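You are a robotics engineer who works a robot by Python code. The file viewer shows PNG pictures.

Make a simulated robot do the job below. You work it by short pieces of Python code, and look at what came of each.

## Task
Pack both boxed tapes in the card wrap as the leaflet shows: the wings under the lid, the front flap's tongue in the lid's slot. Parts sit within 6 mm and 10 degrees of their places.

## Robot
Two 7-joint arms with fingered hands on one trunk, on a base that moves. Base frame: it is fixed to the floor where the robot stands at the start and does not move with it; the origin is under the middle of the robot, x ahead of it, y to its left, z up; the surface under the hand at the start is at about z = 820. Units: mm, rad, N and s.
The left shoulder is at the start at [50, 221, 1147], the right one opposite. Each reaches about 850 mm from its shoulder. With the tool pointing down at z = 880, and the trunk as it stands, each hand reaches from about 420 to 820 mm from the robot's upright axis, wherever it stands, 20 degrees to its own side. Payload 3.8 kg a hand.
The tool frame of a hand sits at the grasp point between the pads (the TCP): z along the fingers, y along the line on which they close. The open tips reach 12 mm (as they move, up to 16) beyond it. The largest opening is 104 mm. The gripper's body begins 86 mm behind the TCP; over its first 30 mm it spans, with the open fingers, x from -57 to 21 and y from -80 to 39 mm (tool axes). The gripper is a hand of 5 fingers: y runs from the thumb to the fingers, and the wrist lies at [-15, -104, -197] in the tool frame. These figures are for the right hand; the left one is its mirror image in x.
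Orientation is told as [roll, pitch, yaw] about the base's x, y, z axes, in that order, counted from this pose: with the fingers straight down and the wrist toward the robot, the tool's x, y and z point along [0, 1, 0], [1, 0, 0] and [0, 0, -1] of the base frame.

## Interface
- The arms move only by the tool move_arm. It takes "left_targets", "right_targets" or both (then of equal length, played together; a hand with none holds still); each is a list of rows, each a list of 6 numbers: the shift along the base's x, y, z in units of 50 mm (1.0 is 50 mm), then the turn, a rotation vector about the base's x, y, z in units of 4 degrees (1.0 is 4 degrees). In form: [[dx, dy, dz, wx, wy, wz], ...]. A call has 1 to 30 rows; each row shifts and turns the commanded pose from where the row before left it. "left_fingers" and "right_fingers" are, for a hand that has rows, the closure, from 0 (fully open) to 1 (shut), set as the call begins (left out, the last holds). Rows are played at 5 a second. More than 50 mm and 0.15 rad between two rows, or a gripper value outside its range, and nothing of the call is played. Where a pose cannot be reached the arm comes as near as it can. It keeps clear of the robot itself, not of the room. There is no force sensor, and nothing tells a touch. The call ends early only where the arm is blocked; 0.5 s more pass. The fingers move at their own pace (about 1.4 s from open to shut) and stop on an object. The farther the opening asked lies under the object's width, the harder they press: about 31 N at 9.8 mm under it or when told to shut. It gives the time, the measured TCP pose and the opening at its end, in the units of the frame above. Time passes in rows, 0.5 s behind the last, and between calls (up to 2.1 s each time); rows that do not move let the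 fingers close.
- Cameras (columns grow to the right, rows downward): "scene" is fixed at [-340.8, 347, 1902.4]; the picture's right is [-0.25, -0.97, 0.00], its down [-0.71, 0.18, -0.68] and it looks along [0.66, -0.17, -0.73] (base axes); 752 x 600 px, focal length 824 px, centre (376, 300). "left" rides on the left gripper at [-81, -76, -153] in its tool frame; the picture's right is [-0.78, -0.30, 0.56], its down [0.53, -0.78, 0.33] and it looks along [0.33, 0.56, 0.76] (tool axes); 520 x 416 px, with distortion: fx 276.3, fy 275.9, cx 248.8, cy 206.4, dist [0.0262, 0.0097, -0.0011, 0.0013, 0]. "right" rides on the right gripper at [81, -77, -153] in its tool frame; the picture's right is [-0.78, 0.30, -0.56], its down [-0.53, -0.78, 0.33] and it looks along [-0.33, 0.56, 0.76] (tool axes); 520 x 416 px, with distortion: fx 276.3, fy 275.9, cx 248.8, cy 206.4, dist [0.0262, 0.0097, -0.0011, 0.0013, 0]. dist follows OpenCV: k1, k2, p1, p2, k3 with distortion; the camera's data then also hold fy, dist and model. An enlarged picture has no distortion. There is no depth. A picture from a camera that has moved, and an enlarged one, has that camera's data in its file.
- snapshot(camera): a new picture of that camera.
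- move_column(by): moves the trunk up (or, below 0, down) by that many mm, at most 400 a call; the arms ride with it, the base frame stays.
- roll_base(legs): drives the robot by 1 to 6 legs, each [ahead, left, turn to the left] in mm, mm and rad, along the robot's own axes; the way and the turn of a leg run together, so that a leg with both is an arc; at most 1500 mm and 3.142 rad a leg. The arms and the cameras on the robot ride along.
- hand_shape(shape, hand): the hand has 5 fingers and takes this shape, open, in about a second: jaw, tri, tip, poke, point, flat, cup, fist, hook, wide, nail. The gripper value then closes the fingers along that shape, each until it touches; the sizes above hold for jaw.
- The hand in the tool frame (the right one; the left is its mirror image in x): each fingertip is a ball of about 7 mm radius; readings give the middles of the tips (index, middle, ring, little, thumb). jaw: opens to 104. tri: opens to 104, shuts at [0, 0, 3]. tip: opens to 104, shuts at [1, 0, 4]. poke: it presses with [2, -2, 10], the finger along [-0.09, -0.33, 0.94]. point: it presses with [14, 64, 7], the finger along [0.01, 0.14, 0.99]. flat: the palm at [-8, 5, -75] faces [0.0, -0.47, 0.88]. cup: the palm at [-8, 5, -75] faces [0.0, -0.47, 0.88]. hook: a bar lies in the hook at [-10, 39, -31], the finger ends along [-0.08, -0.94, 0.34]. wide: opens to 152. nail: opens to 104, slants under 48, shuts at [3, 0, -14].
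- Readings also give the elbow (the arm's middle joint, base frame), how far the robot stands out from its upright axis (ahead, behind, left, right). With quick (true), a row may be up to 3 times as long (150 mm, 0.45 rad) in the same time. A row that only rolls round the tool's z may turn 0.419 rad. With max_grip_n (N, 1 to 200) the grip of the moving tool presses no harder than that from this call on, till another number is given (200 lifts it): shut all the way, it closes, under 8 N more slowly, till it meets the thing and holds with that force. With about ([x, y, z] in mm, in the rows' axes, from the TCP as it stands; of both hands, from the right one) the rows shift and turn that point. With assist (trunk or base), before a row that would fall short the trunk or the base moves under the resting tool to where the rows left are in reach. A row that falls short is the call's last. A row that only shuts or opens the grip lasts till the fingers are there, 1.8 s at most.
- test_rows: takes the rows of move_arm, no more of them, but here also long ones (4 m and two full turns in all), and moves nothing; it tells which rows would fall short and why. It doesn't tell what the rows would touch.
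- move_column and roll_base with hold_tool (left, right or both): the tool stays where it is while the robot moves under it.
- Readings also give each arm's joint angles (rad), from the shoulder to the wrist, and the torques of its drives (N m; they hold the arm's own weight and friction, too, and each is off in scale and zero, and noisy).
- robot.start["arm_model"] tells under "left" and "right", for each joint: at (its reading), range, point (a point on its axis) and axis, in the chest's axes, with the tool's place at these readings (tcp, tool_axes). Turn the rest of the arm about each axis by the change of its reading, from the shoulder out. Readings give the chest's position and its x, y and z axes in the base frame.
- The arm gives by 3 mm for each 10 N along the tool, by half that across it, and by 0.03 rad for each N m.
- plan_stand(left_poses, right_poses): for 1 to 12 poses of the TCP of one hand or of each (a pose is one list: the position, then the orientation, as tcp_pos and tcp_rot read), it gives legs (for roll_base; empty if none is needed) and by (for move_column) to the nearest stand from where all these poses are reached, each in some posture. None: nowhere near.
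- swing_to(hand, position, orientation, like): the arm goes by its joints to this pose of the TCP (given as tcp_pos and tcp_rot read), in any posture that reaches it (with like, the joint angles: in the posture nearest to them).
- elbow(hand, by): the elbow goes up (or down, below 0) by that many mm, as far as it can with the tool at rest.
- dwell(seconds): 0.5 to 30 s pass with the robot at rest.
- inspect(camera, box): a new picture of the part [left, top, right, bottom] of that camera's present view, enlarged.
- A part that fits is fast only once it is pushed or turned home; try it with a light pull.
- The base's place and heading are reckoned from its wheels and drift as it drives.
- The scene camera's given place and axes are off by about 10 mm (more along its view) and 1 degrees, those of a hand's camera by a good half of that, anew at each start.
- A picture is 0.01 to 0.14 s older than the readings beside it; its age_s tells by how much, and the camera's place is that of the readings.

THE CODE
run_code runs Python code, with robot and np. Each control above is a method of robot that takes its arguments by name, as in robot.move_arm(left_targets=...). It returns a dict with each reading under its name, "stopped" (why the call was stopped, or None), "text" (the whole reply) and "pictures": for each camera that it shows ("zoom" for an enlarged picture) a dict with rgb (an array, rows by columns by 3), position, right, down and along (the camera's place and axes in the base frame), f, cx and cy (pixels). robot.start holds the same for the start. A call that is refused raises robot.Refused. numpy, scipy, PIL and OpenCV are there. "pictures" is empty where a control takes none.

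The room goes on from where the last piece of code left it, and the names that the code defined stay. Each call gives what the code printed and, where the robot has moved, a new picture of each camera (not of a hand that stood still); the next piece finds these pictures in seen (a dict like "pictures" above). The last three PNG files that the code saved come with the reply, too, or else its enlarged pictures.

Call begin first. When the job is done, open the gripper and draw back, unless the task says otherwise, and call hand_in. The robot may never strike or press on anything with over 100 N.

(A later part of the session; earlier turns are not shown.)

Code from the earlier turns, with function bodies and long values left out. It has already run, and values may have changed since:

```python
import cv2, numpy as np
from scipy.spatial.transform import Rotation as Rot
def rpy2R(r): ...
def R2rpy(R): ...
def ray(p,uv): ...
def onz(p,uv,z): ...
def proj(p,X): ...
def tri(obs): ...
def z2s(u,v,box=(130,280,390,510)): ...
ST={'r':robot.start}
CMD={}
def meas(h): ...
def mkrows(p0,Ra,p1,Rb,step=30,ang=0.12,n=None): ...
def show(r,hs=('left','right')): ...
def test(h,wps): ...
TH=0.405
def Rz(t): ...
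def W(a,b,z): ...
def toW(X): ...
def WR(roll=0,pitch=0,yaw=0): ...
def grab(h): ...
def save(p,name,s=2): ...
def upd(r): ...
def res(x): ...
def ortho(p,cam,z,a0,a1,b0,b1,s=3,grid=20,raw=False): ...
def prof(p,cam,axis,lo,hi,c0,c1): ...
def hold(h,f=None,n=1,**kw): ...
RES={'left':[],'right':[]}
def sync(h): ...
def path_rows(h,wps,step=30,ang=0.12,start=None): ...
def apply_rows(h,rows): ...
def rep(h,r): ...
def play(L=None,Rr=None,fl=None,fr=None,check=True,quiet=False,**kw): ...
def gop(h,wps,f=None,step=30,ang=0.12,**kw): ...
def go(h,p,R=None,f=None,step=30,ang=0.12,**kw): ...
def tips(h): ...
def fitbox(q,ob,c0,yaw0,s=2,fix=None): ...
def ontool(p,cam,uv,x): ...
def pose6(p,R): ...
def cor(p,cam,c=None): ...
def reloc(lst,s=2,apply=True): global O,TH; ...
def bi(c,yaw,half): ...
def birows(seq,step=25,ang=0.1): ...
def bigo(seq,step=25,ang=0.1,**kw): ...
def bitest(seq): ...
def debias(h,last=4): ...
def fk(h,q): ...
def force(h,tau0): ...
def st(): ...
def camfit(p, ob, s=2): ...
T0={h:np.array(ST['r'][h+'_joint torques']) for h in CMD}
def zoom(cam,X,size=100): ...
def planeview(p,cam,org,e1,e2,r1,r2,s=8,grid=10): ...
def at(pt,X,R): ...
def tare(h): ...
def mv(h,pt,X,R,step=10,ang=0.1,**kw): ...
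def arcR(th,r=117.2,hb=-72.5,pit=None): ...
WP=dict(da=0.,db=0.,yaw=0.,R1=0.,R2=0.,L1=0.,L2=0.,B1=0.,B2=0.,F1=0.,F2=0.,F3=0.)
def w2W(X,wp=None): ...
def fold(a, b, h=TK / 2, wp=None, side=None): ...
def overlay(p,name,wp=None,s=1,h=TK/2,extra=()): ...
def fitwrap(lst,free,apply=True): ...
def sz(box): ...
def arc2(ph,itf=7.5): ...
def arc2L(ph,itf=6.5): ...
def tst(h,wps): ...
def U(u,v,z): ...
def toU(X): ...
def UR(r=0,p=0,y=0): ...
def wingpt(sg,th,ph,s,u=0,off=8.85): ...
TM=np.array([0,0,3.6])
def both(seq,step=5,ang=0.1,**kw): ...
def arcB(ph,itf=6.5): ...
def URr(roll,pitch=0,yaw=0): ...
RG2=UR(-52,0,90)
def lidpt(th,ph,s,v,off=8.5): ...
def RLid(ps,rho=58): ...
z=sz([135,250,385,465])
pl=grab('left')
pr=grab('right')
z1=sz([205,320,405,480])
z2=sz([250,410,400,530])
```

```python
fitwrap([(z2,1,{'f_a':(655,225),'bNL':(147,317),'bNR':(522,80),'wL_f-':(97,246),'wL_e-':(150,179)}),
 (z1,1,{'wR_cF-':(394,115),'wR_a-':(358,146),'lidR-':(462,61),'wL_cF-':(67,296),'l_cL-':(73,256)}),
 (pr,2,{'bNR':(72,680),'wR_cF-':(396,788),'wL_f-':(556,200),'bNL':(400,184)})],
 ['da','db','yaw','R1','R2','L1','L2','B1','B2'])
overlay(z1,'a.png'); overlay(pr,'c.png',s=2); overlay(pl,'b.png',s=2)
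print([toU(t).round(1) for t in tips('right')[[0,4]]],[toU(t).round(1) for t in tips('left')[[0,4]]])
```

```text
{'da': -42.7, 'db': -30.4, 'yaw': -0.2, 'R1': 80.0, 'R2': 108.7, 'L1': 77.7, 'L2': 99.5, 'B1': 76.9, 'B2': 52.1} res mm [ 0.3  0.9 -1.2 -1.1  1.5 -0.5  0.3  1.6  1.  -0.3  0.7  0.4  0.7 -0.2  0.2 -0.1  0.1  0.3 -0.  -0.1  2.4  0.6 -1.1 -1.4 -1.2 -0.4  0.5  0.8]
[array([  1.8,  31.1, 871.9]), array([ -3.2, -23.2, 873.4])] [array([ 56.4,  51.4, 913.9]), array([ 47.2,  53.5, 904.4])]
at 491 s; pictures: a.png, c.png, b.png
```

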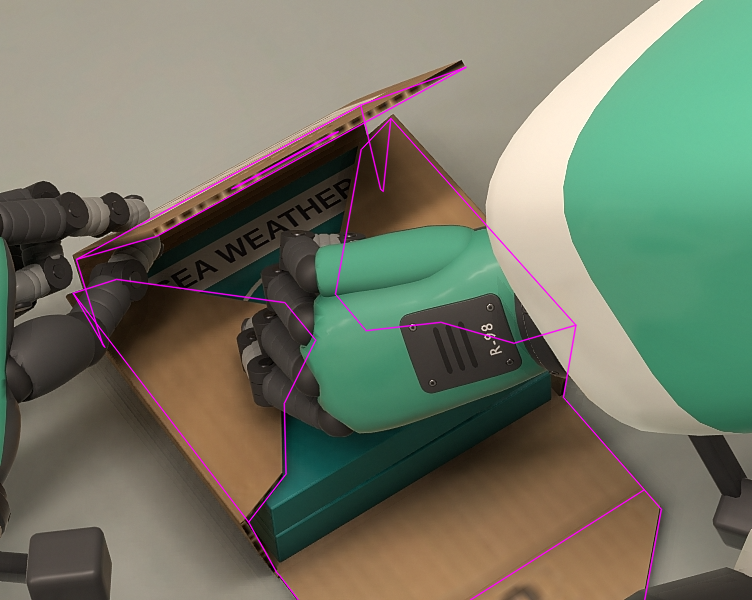

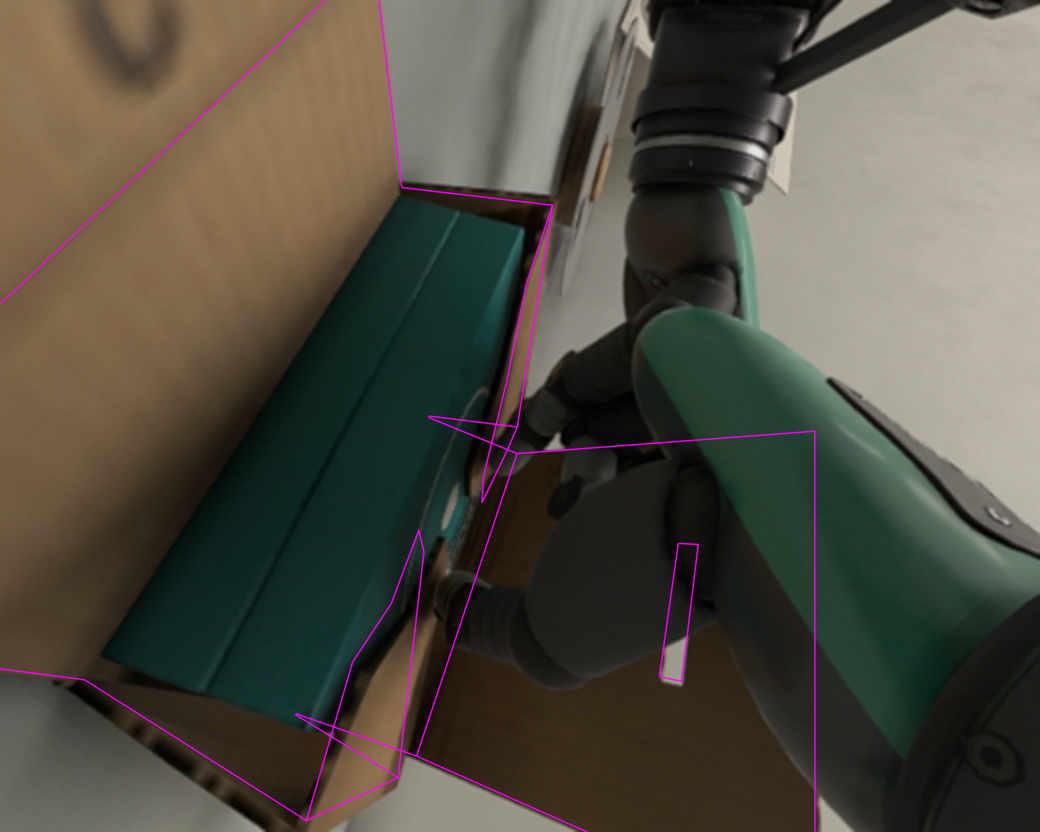

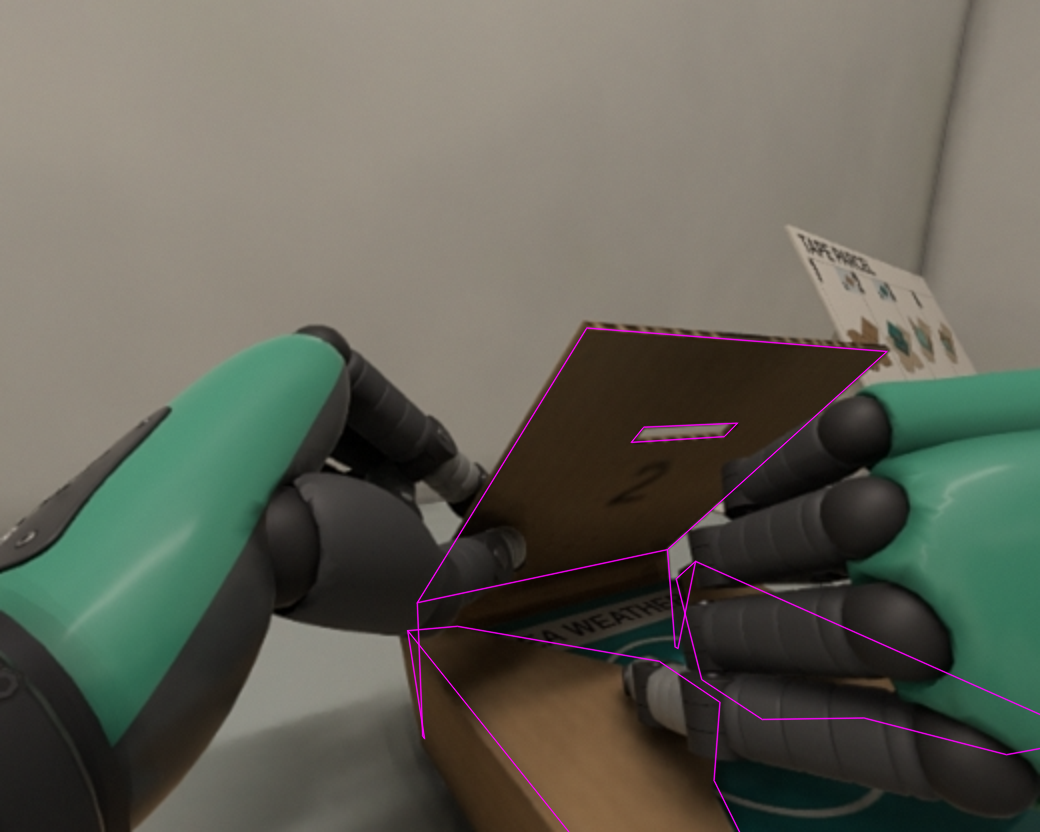

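```python
import datetime; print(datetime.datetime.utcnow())
Rr_=UR(-58,0,86)
c0=toU(toW(CMD['right'][0]+CMD['right'][1]@TM)); print(c0)
Rc=CMD['right'][1]
mv('right',TM,U(-6,2,880),Rc,step=3)
mv('right',TM,U(-12,2,892),Rc,step=3)
mv('right',TM,U(-45,2,900),Rc,step=6)
mv('right',TM,U(-110,0,925),Rc,step=12)
z1=sz([205,320,405,480]); save(z1,'a.png',1)
pl=grab('left'); save(pl,'b.png')
pr=grab('right'); save(pr,'c.png')
```

```text
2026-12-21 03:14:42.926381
[ -1.55   2.09 872.  ]
right [-45.48 -31.29 880.  ] e [1.83 2.31 1.79] F [-4.46 -2.59 12.04] ix [0.1, 29.5, 3.8] th [-0.3, -30.1, 3.1] w 44.3
right [-51.48 -31.27 892.  ] e [2.29 2.02 1.29] F [-1.99  0.25 11.45] ix [0.1, 29.5, 3.8] th [-0.9, -30.7, 1.8] w 44.6
right [-84.48 -31.15 900.  ] e [-0.36  1.02  1.59] F [-4.31 -1.53 11.51] ix [0.5, 30.5, 4.3] th [-0.2, -30.8, 2.6] w 47.1
Traceback (most recent call last):
  File "code98", line 8, in <module>
    mv('right',TM,U(-110,0,925),Rc,step=12)
    ~~^^^^^^^^^^^^^^^^^^^^^^^^^^^^^^^^^^^^^
  File "code40", line 5, in mv
    r=gop(h,[at(pt,X,R)],step=step,ang=ang,**kw)
  File "code17", line 47, in gop
    return play(L=rows,fl=f,**kw) if h=='left' else play(Rr=rows,fr=f,**kw)
                                                    ~~~~^^^^^^^^^^^^^^^^^^^
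  File "code17", line 30, in play
    if 'fall short' in t or 'in reach' not in t: raise RuntimeError(t)
                                                 ^^^^^^^^^^^^^^^^^^^^^
RuntimeError: right hand would fall short: row 2, 3, 4, 5, 6 (row 2: joint 4 at its end (1 is at the shoulder); short by 13.0 mm and 0.0 rad; the last pose is in reach with the trunk moved by 100.0 mm; with assist the robot looks for a place from which the rows are in reach)
right fingertips at the last pose, as now bent (base frame): [[323.0, 277.0, 926.0], [298.0, 232.0, 961.0], [300.0, 230.0, 978.0], [301.0, 228.0, 992.0], [342.0, 219.0, 927.0]]
at 495 s; pictures: scene, right
```

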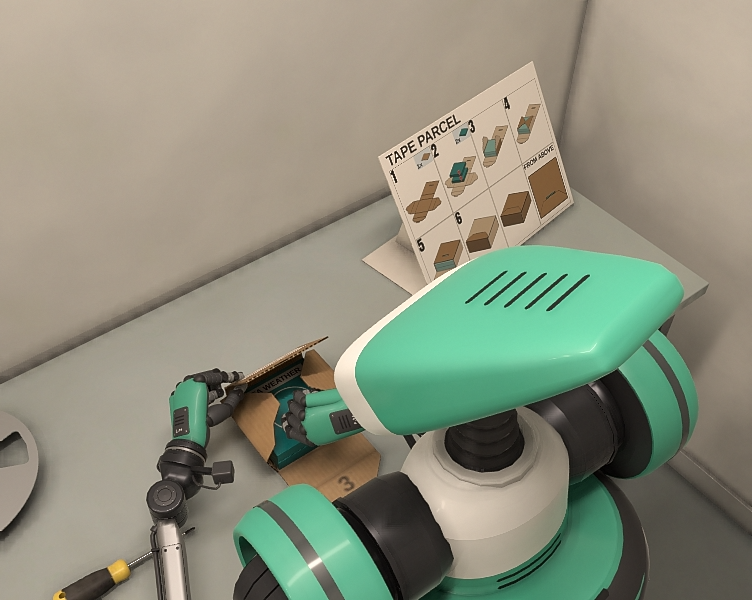

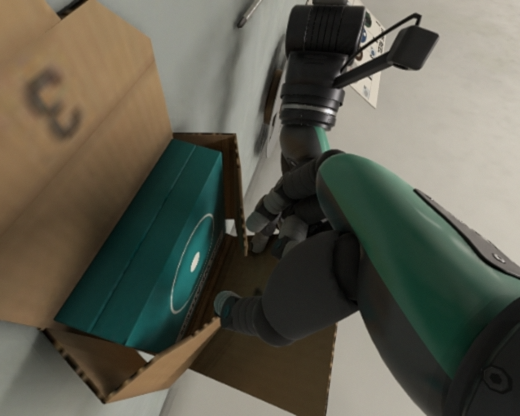

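```python
for X,R in [(U(-60,0,915),UR(-45,0,90)),(U(-80,-10,940),UR(-30,0,80)),(U(-100,-20,960),UR(-20,0,60))]:
    try:
        mv('right',TM,X,R,step=10,ang=0.08)
    except RuntimeError as e: print(e); break
z1=sz([205,320,405,480]); save(z1,'a.png',1)
pl=grab('left'); save(pl,'b.png')
pr=grab('right'); save(pr,'c.png')
```

```text
right [-99.49 -33.09 915.  ] e [2.99 0.95 1.85] F [-0.34  1.25 10.67] ix [0.5, 30.5, 4.3] th [-0.2, -30.8, 2.6] w 47.1
right hand would fall short: row 1 (row 1: joint 4 at its end (1 is at the shoulder); short by 6.0 mm and 0.035 rad; the last pose is in reach with the trunk moved by 50.0 mm; with assist the robot looks for a place from which the rows are in reach)
right fingertips at the last pose, as now bent (base frame): [[358.0, 280.0, 941.0], [348.0, 243.0, 989.0], [358.0, 242.0, 1004.0], [366.0, 242.0, 1016.0], [371.0, 221.0, 942.0]]
at 496 s; pictures: scene, right, a.png, b.png, c.png
```

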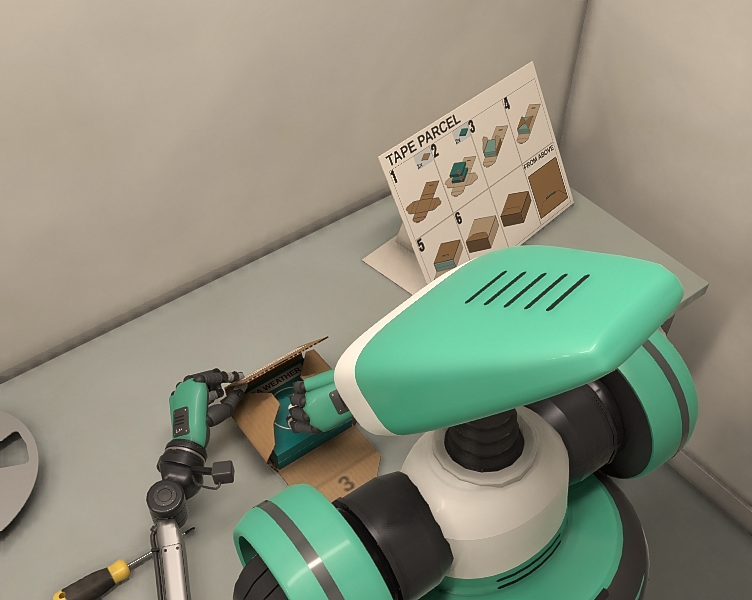

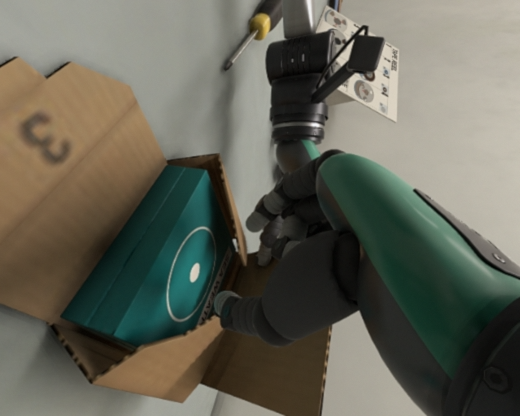

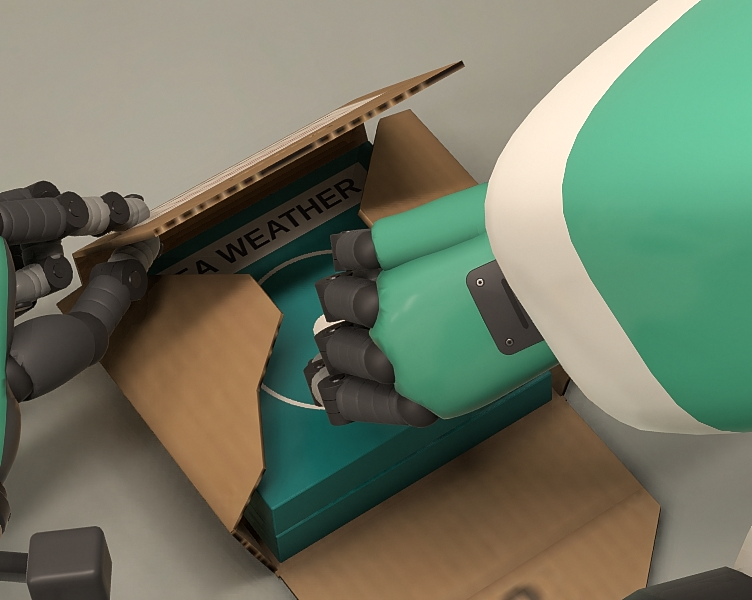

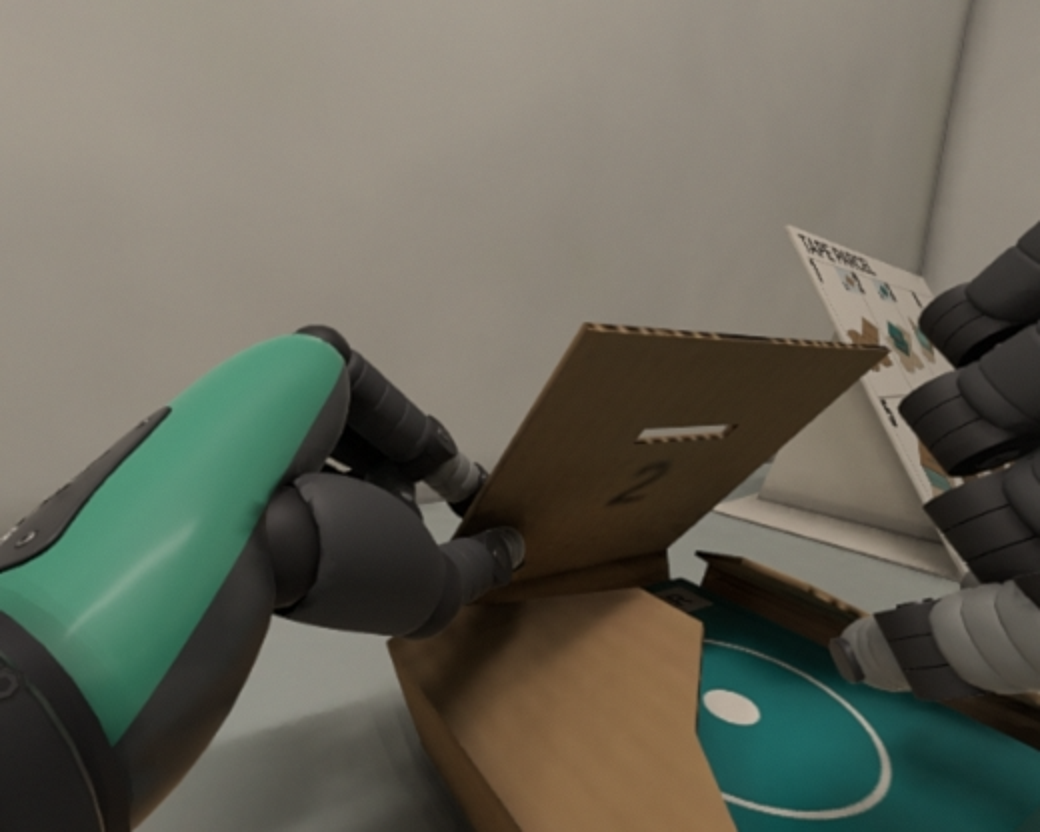

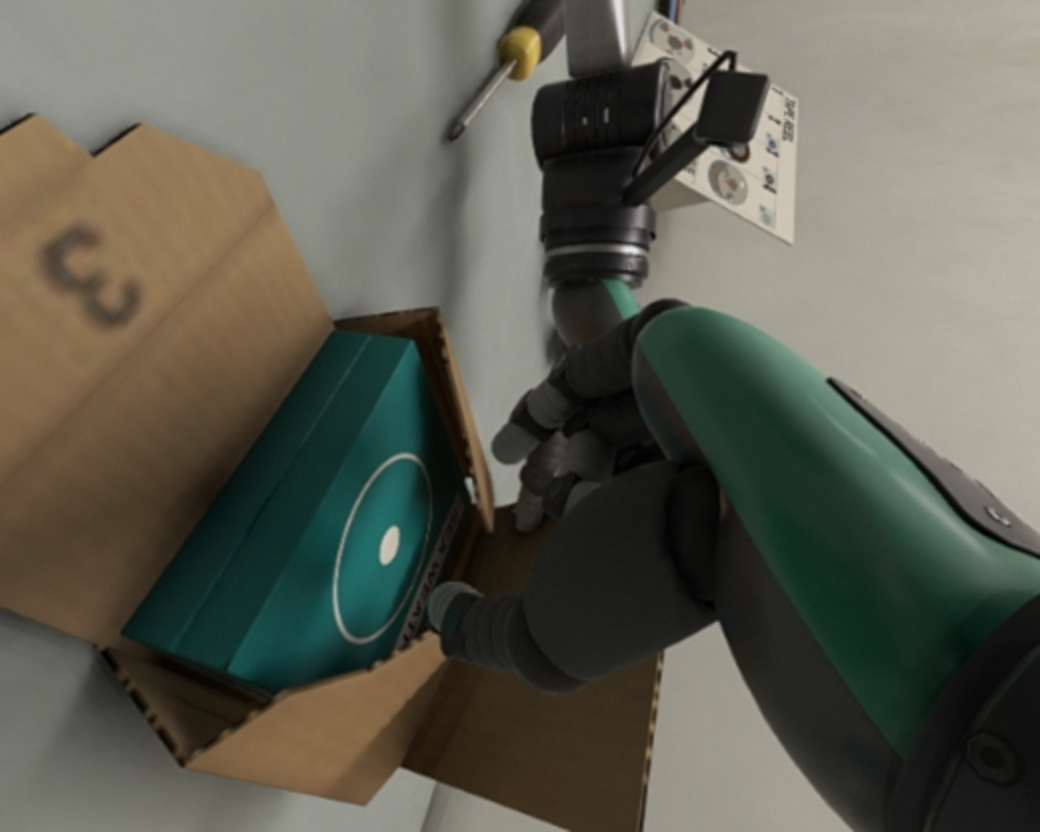

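```python
fitwrap([(z1,1,{'f_a':(660,508),'bNL':(279,574),'wL_f-':(232,531),'wL_e-':(265,464),'wL_d-':(258,388),'wL_c-':(281,315),'wL_b-':(250,275),'wR_cF-':(410,110),'wR_a-':(380,119),'wR_b-':(360,209),'lidR-':(462,61),'wL_cF-':(56,304),'l_cL-':(73,256)}),
 (pl,2,{'wL_cF-':(388,642),'wL_b-':(641,589),'wL_c-':(702,623),'lidL':(585,329),'lidR':(886,352)}),
 (pr,2,{'bNR':(106,647),'wR_cF-':(364,804),'wR_f-':(186,767),'wL_f-':(438,308),'bNL':(335,326),'f_d':(261,172),'f_c':(141,125)})],
 ['da','db','yaw','R1','R2','L1','L2','B1','B2'])
overlay(z1,'a.png'); overlay(pr,'c.png',s=2)
```

```text
{'da': -42.8, 'db': -30.3, 'yaw': -0.2, 'R1': 70.2, 'R2': 80.2, 'L1': 71.9, 'L2': 81.6, 'B1': 76.4, 'B2': 52.8} res mm [ 0.4  0.2 -1.1 -0.4  0.2  1.4  0.2  2.2  0.3  0.9  1.1 -0.8  1.1  0.1  0.1  0.6 -0.3 -0.2  0.1  0.1 -0.   0.1  0.7  0.2 -0.4 -0.1 -0.3 -0.6 -0.5 -0.6 -0.3
 -0.6  0.1 -0.1  0.  -0.1  0.7  1.7  1.2  1.1 -0.1 -0.3  0.5 -0.3  0.7 -2.  -0.4  0.7  1.   0.6]
at 496 s; pictures: a.png, c.png
```

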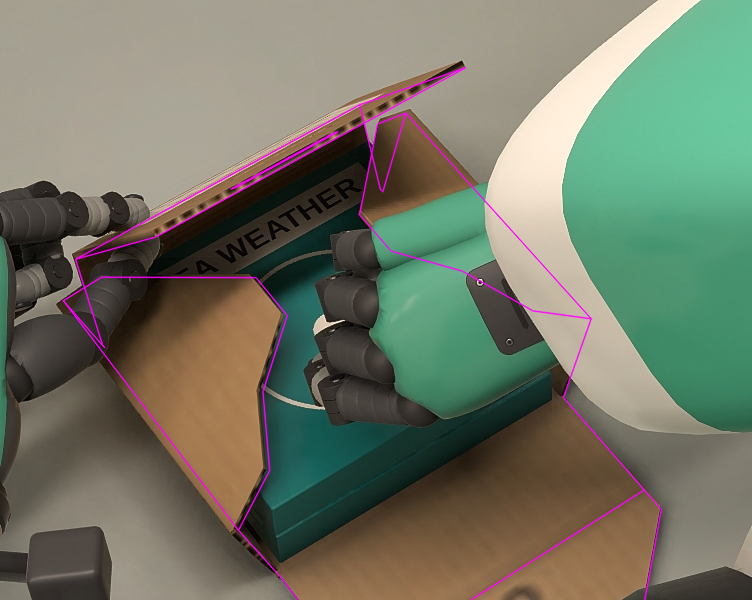

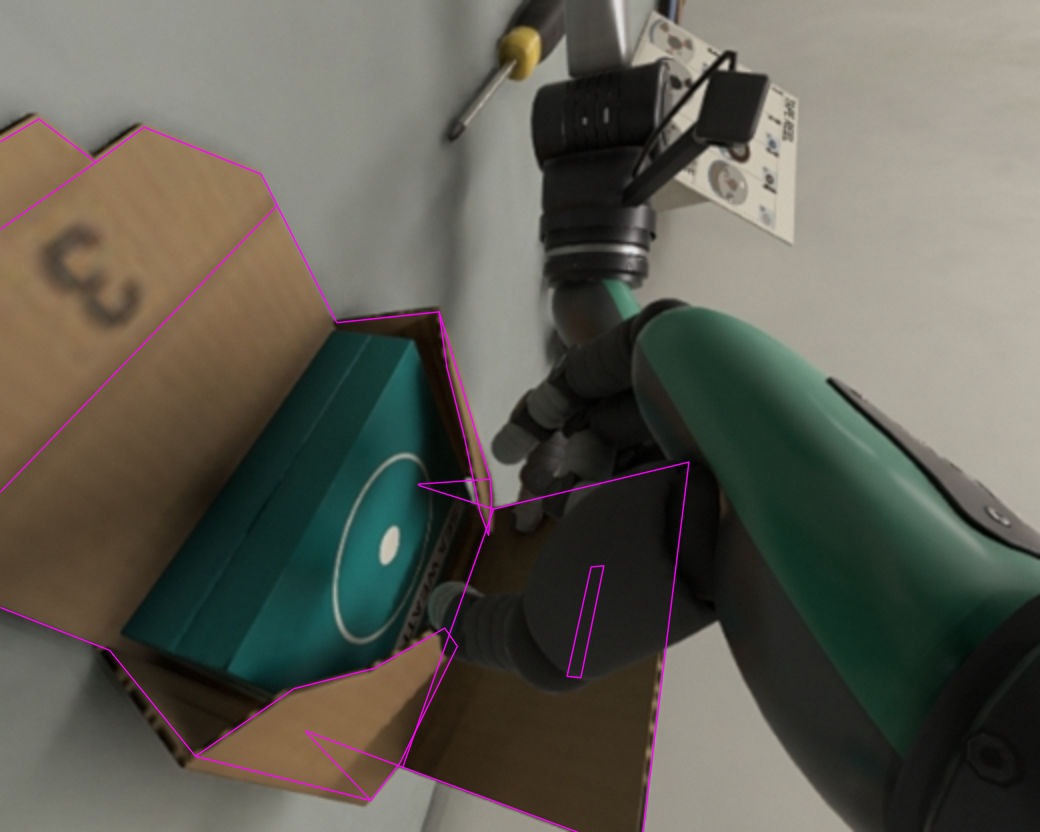

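```python
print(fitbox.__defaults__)
p,R=CMD['left']; c=toW(p+R@TM); print(toU(c))
n=Rz(np.radians(WP['yaw']))@np.array([0.77,0,0.64])
mv('left',TM,c+7*n,R,step=4,f=0.78)
hold('left',None,2)
c2=c+7*n+np.array([0,45,8]); mv('left',TM,c2,R,step=8)
mv('left',TM,c2+[0,30,50],RLid(112,45),step=15,ang=0.1)
z1=sz([205,300,405,460]); save(z1,'a.png',1)
```

```text
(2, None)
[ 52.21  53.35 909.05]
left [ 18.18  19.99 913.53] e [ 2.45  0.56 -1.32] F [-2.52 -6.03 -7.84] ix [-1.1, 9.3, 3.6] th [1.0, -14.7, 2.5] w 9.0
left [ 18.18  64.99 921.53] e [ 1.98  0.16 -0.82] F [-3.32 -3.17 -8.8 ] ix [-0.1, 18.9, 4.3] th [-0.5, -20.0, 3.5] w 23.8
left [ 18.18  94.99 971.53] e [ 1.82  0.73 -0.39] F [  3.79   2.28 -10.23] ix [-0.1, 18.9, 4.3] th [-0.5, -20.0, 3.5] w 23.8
at 502 s; pictures: scene, left, a.png
```

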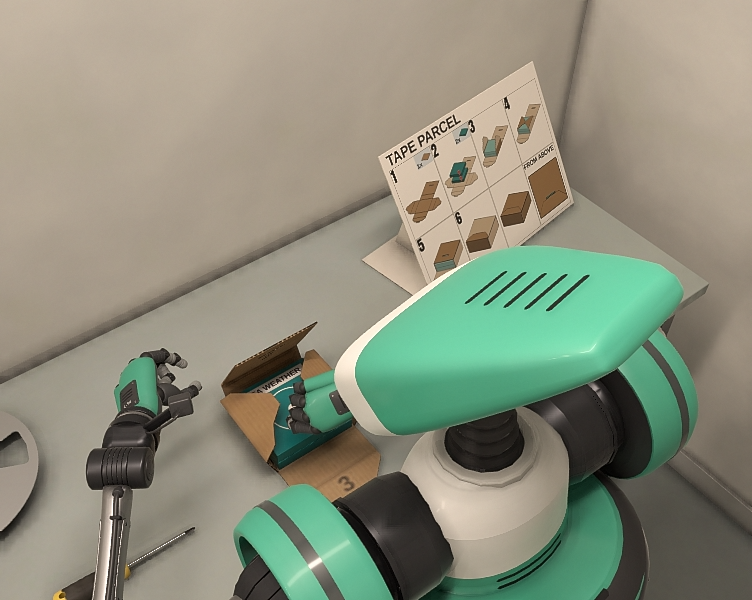

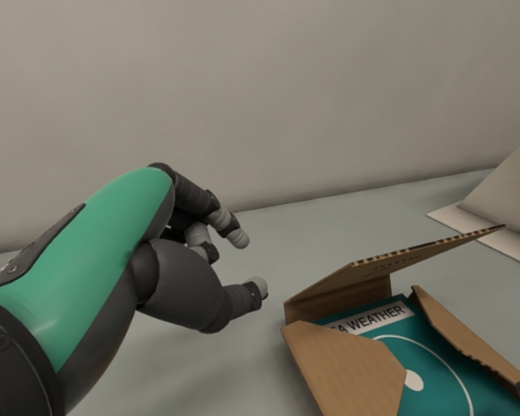

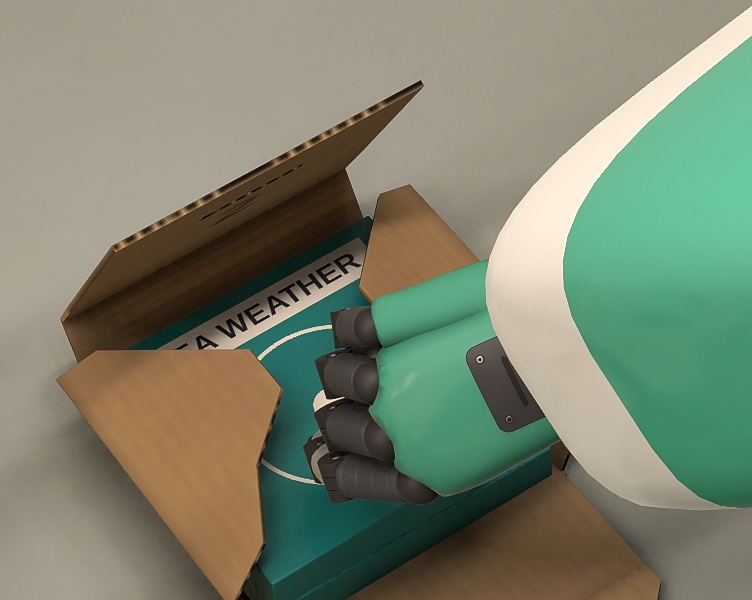

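```python
r=upd(robot.roll_base(legs=[[-130,0,0]])); sync('left'); sync('right')
print(r['text'])
pr=grab('right'); overlay(pr,'c.png',s=2)
pl=grab('left'); overlay(pl,'b.png',s=2)
```

```text
time_s: 503.7
left_tcp_pos: [318.9, 385.2, 971.4]
left_tcp_rot: [-0.784, -0.377, 0.392]
left_gripper_width: 23.8
left_shape: tip
left_fingertips: [[-0.1, 18.9, 4.3], [9.1, -3.4, -47.2], [24.4, -6.3, -55.0], [36.1, -9.4, -62.0], [-0.5, -20.0, 3.5]]
left_joint angles: [0.115, 0.894, -0.079, 2.255, 1.002, -0.644, 0.721]
left_joint torques: [7.74, 4.72, 6.61, 3.82, 0.07, 1.64, -0.12]
left_elbow: [-187.8, 510.5, 965.8]
right_tcp_pos: [257.4, 220.3, 917.9]
right_tcp_rot: [-0.784, -0.001, 1.973]
right_gripper_width: 47.1
right_shape: tip
right_fingertips: [[0.5, 30.5, 4.3], [-9.0, -4.1, -46.4], [-24.5, -6.9, -54.5], [-36.8, -8.9, -62.1], [-0.2, -30.8, 2.6]]
right_joint angles: [0.974, 0.836, -1.257, 2.51, 0.417, -1.056, -0.218]
right_joint torques: [9.88, 0.94, 4.48, 4.38, -0.43, 0.67, 0.04]
right_elbow: [265.6, -240.1, 1012.2]
trunk travel left (down, up): [-227.0, 230.0]
robot x, y, heading: [-88.5, 69.2, 0.379]
stands out: [533.0, 388.0, 527.0, 478.0]
chest position: [-80.8, 73.0, 1154.3]
chest axes: [[0.9191, 0.3685, -0.1398], [-0.3722, 0.9282, 0.0], [0.1297, 0.052, 0.9902]]
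at 504 s; pictures: scene, right, left, c.png, b.png
```

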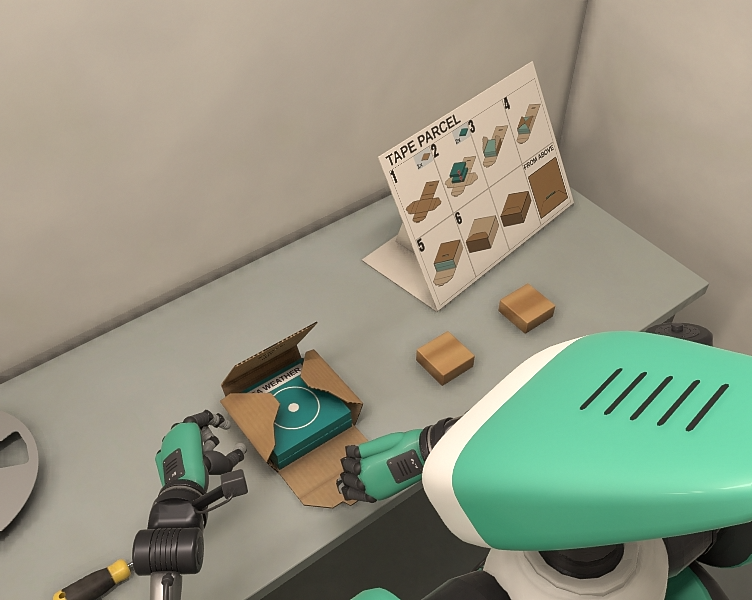

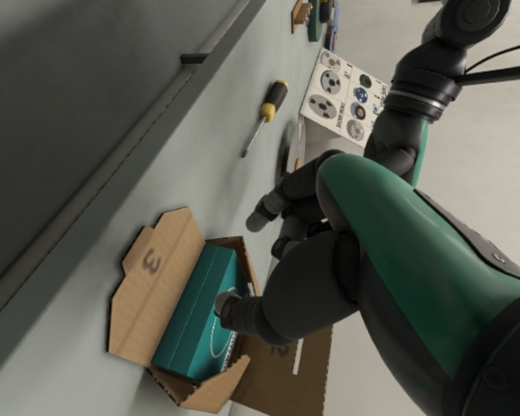

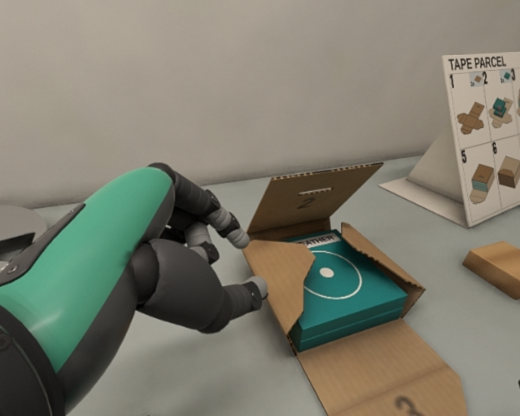

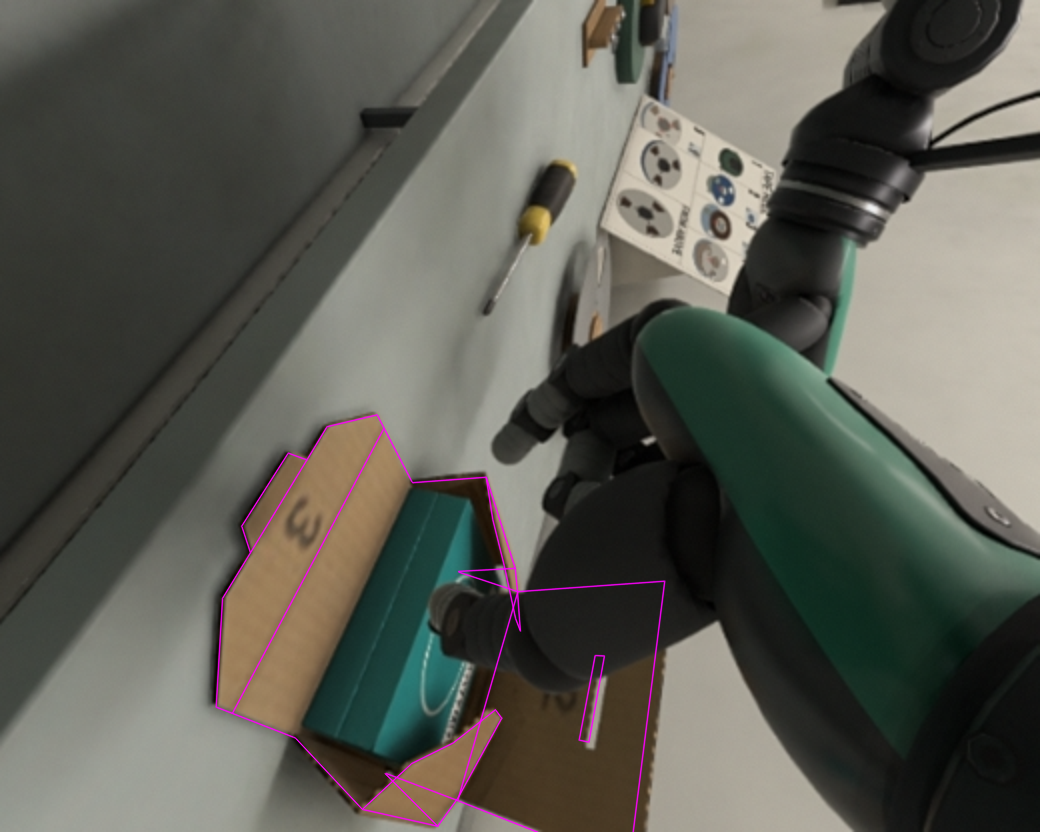

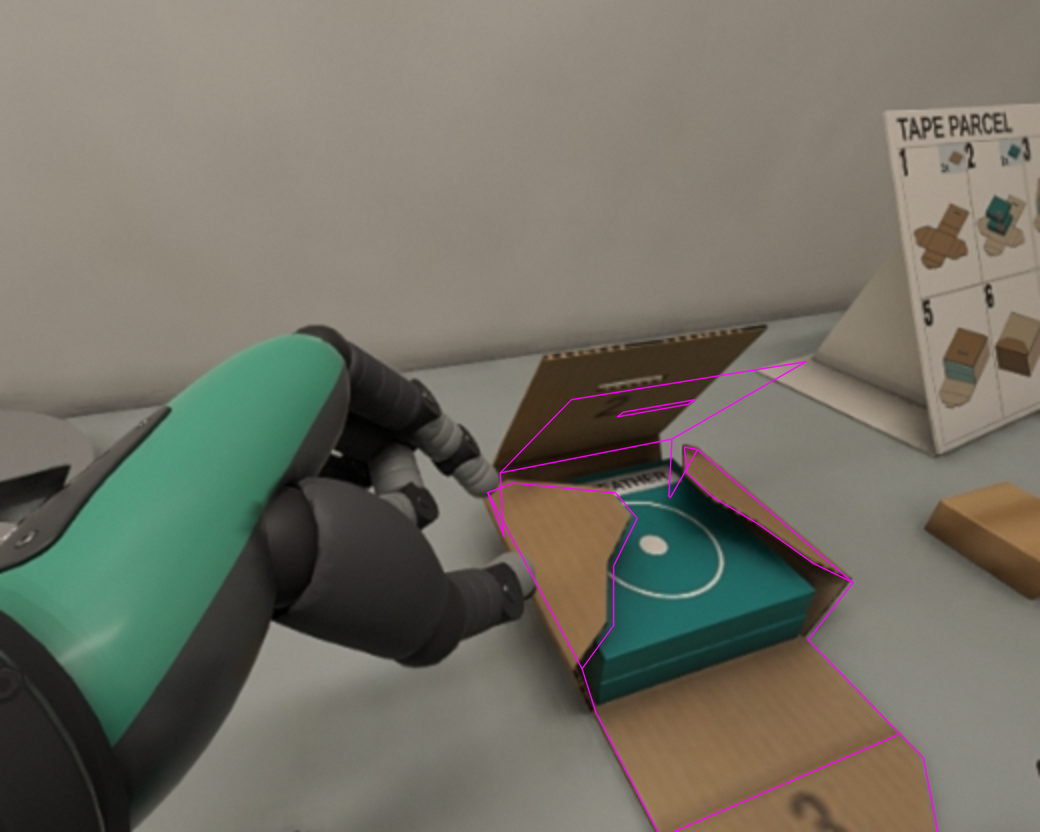

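```python
fitwrap([(z1,1,{'lidR-':(421,81),'lidL-':(113,246),'l_cL-':(61,320),'l_cR':(346,170)}),(pl,2,{'lidL':(546,360),'lidR':(766,327),'l_cR':(657,432)})],['B1','B2'])
x=fitbox(cor(pl,'left'),{'NL':(604,657),'NR':(814,590),'c':(653,545),'FR':(679,461)},[-40,-33,860.9],0,2,fix=860.9); print(toU(x[:3]))
print('axis',toW([*ST['r']['robot x, y, heading'][:2],0]))
for R in [UR(0,0,-90),UR(0,0,-70),URr(-15,0,-70),UR(0,0,-50)]:
    tst('left',[at(TM,U(60,60,990),R),at(TM,lidpt(70,50,55,20),R),at(TM,lidpt(90,90,55,20),R)])
```

```text
{'B1': 60.2, 'B2': 60.5} res mm [-1.  -0.5 -1.3 -0.7 -1.2 -0.6 -1.3 -1.1 -0.2  0.   1.4  1.7  2.6  2.4]
box [-36.2  -33.   860.89] [-0.01  0.01 -1.19] res [-0.21 -0.84  0.95  1.31  0.59  0.09 -1.72 -1.09 -0.07 -0.09  0.05]
[  3.38   0.19 860.89]
axis [-606.16  -32.39    0.  ]
every row is in reach
every row is in reach
every row is in reach
every row is in reach
at 504 s; pictures: scene
```

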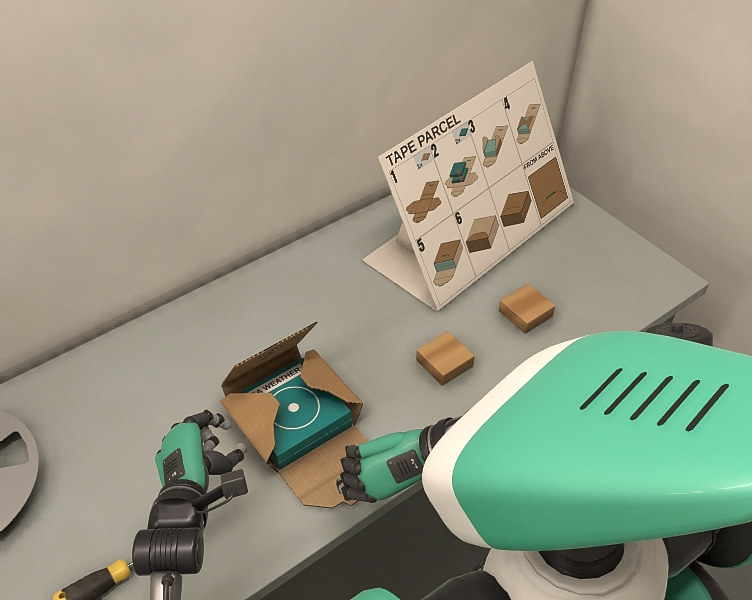

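```python
z1=sz([205,310,405,470]); overlay(z1,'a.png')
RA=UR(-20,0,70)
tst('right',[at(TM,U(-105,-25,900),RA),at(TM,U(-105,-25,830),RA)])
mv('right',TM,U(-110,-25,900),RA,step=20,f=0.7)
RLp=UR(0,0,-70)
mv('left',TM,U(20,130,1010),UR(-20,-10,-30),step=25,ang=0.12,f=1)
mv('left',TM,U(95,60,1000),RLp,step=25,ang=0.12)
mv('left',TM,lidpt(60,60,55,15,off=28),RLp,step=15)
z2=sz([135,250,385,465]); save(z2,'b.png',1)
```

```text
every row is in reach
right [-149.66  -57.83  900.  ] e [ 0.66 -1.65 -0.08] F [ 0.45  0.29 13.76] ix [0.1, 22.6, 4.1] th [-0.7, -23.0, 3.1] w 29.8
left [ -19.17   96.76 1010.  ] e [-1.51 -0.36  1.37] F [14.7  -1.97 -3.58] ix [-2.2, 4.1, 4.6] th [1.2, -7.0, 3.5] w 0.0
left [  55.61   26.52 1000.  ] e [-1.57 -0.37  1.  ] F [ 5.83 -2.08  3.81] ix [-2.6, 3.2, 3.8] th [2.0, -5.7, 3.2] w 0.0
left [ 53.66 -18.48 927.3 ] e [-1.19  1.11  2.4 ] F [ 5.3  -2.14  2.61] ix [-2.6, 3.2, 3.8] th [2.0, -5.7, 3.2] w 0.0
at 511 s; pictures: scene, right, left, a.png, b.png
```

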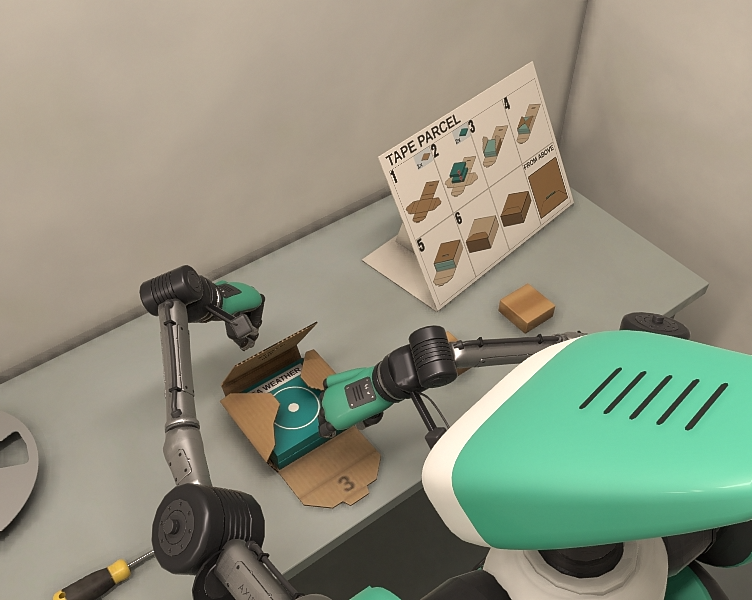

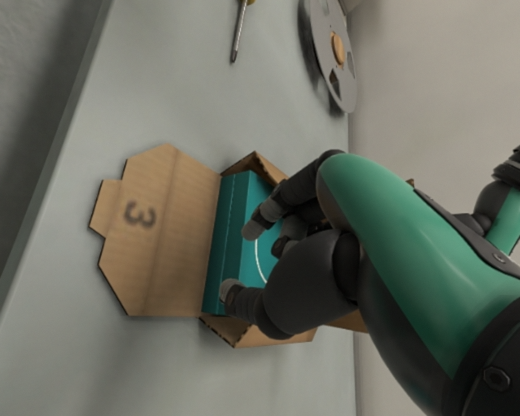

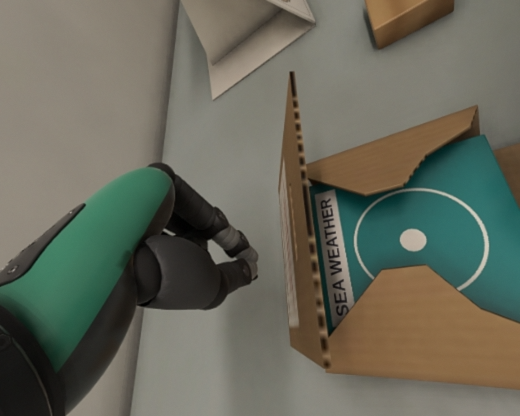

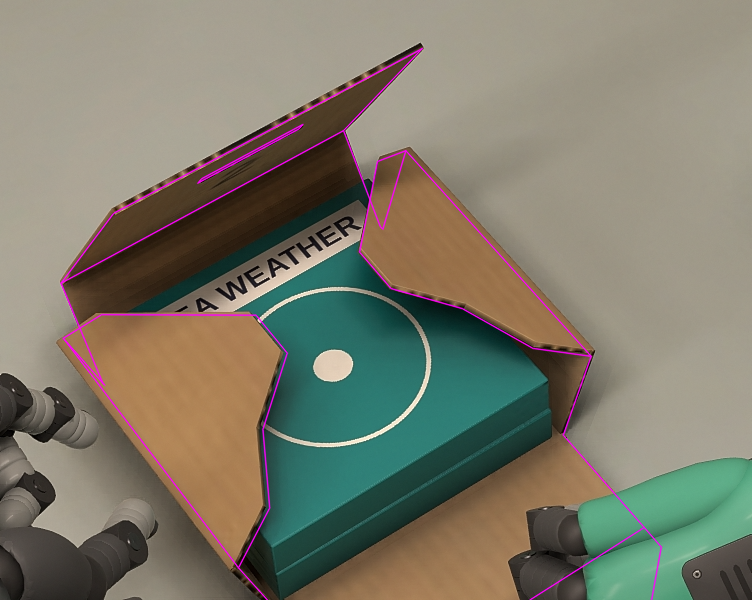

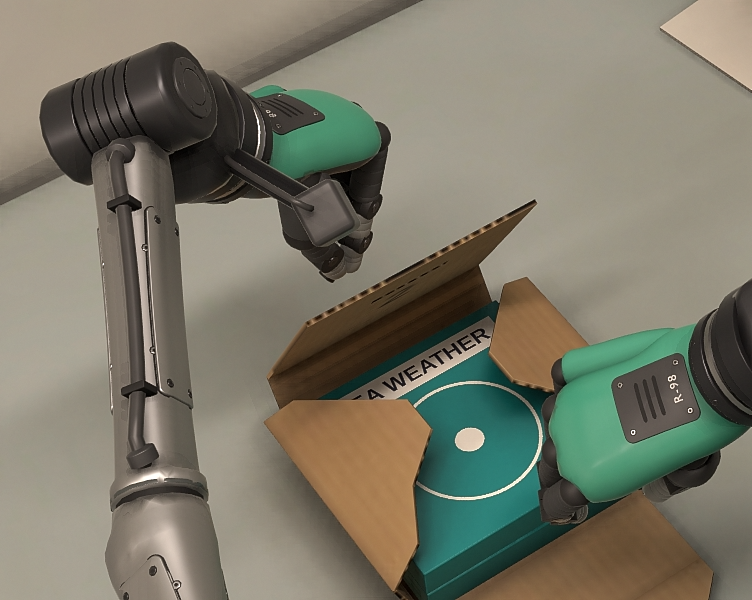

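```python
x=fitbox(cor(z1,'scene'),{'NL':(271,540),'NR':(549,379),'c':(333,365),'FR':(367,179)},[-40,-33,860.9],0,1,fix=860.9); print(toU(x[:3]))
RA=UR(-30,0,75)
mv('right',TM,U(-108,-20,845),RA,step=12); tare('right'); debias('right',2)
mv('right',TM,U(-108,-20,826.5),RA,step=4)
tare('left'); debias('left',3)
for th,ph in [(60,60),(68,62),(76,65),(82,68)]:
    mv('left',TM,lidpt(th,ph,55,15),RLp,step=5)
WP['B1']=82; WP['B2']=68
z2=sz([205,310,405,470]); overlay(z2,'a.png')
pl=grab('left'); overlay(pl,'b.png',s=2)
pr=grab('right'); overlay(pr,'c.png',s=2)
```

```text
box [-36.41 -33.31 860.87] [ 0.15  0.12 -0.14] res [ 0.27  3.7  -1.56 -0.56 -0.02 -1.24  1.37 -2.42 -0.15  1.27  1.01]
[  3.17  -0.12 860.87]
right [-147.65  -52.84  845.  ] e [-0.51 -1.7   0.38] F [ 1.26  1.77 11.95] ix [0.1, 22.6, 4.1] th [-0.7, -23.0, 3.1] w 29.9
numpy/_core/fromnumeric.py:3860: RuntimeWarning: Mean of empty slice.
  return _methods._mean(a, axis=axis, dtype=dtype,
numpy/_core/_methods.py:144: RuntimeWarning: invalid value encountered in scalar divide
  ret = ret.dtype.type(ret / rcount)
Traceback (most recent call last):
  File "code105", line 3, in <module>
    mv('right',TM,U(-108,-20,845),RA,step=12); tare('right'); debias('right',2)
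                                                              ~~~~~~^^^^^^^^^^^
  File "code26", line 4, in debias
    CMD[h]=(p+Rz(TH)@m[:3],Rot.from_rotvec(Rz(TH)@np.radians(m[3:])).as_matrix()@R); RES[h]=[x-m for x in RES[h]]
                     ~^^^^
IndexError: invalid index to scalar variable.
at 512 s; pictures: scene, right
```

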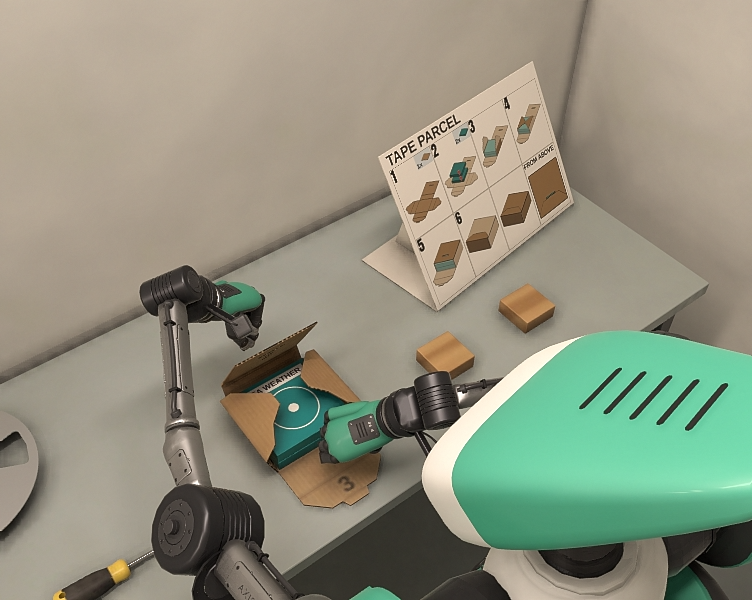

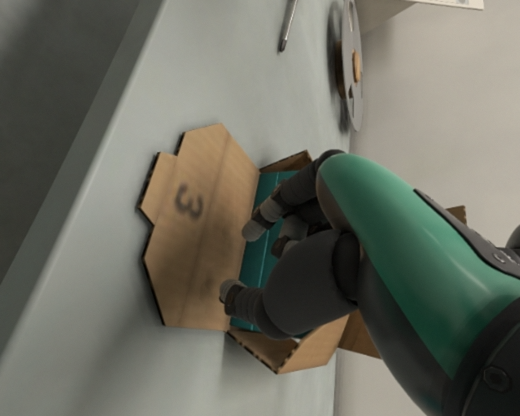

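```python
_mv0=mv
def mv(h,pt,X,R,step=10,ang=0.1,**kw):
    kw.setdefault('quiet',True)
    r=gop(h,[at(pt,X,R)],step=step,ang=ang,**kw)
    p,Rm=meas(h); e=toW(p)-toW(CMD[h][0]); er=np.degrees(Rot.from_matrix(Rm@CMD[h][1].T).as_rotvec())@Rz(TH)
    RES[h].append(np.r_[e,er]); t=tips(h)
    print(h[0],toU(np.array(X,float)).round(1),'e',e.round(1),'F',force(h,T0[h]).round(1),'ix',toU(t[0]).round(1),'th',toU(t[4]).round(1),'w',r[h+'_gripper_width']); return r
mv('right',TM,U(-108,-20,826.5),RA,step=4)
tare('left')
for th,ph in [(60,60),(68,62),(76,65),(82,68)]:
    mv('left',TM,lidpt(th,ph,55,15),RLp,step=5)
WP['B1']=82; WP['B2']=68
z2=sz([205,310,405,470]); overlay(z2,'a.png')
pl=grab('left'); overlay(pl,'b.png',s=2)
pr=grab('right'); overlay(pr,'c.png',s=2)
```

```text
r [-108.   -20.   826.5] e [-0.4  0.7  6. ] F [-3.1 -1.8 -7.3] ix [-101.9    1.5  832.3] th [-113.7  -41.5  832.8] w 30.2
l [ 76.3  15.  917.5] e [-2.3  1.8  2.2] F [-0.1  0.4  1.3] ix [ 72.6  12.9 919.5] th [ 73.9  22.9 920.1] w 0.0
l [ 61.2  15.  916.4] e [-1.7  2.6  4.2] F [-1.1  1.6 -0.1] ix [ 58.1  13.7 920.4] th [ 58.7  25.8 920.1] w 0.0
l [ 45.8  15.  912.2] e [-2.3  0.1  5.2] F [ 0.2  0.7 -0.3] ix [ 42.2  11.2 917.2] th [ 41.9  22.7 916.9] w 0.0
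l [ 34.5  15.  906.9] e [-2.5  1.3  3.2] F [ 0.2  1.1 -0.4] ix [ 30.7  12.4 909.9] th [ 30.4  23.9 909.6] w 0.0
at 520 s; pictures: scene, right, left, a.png, b.png, c.png
```

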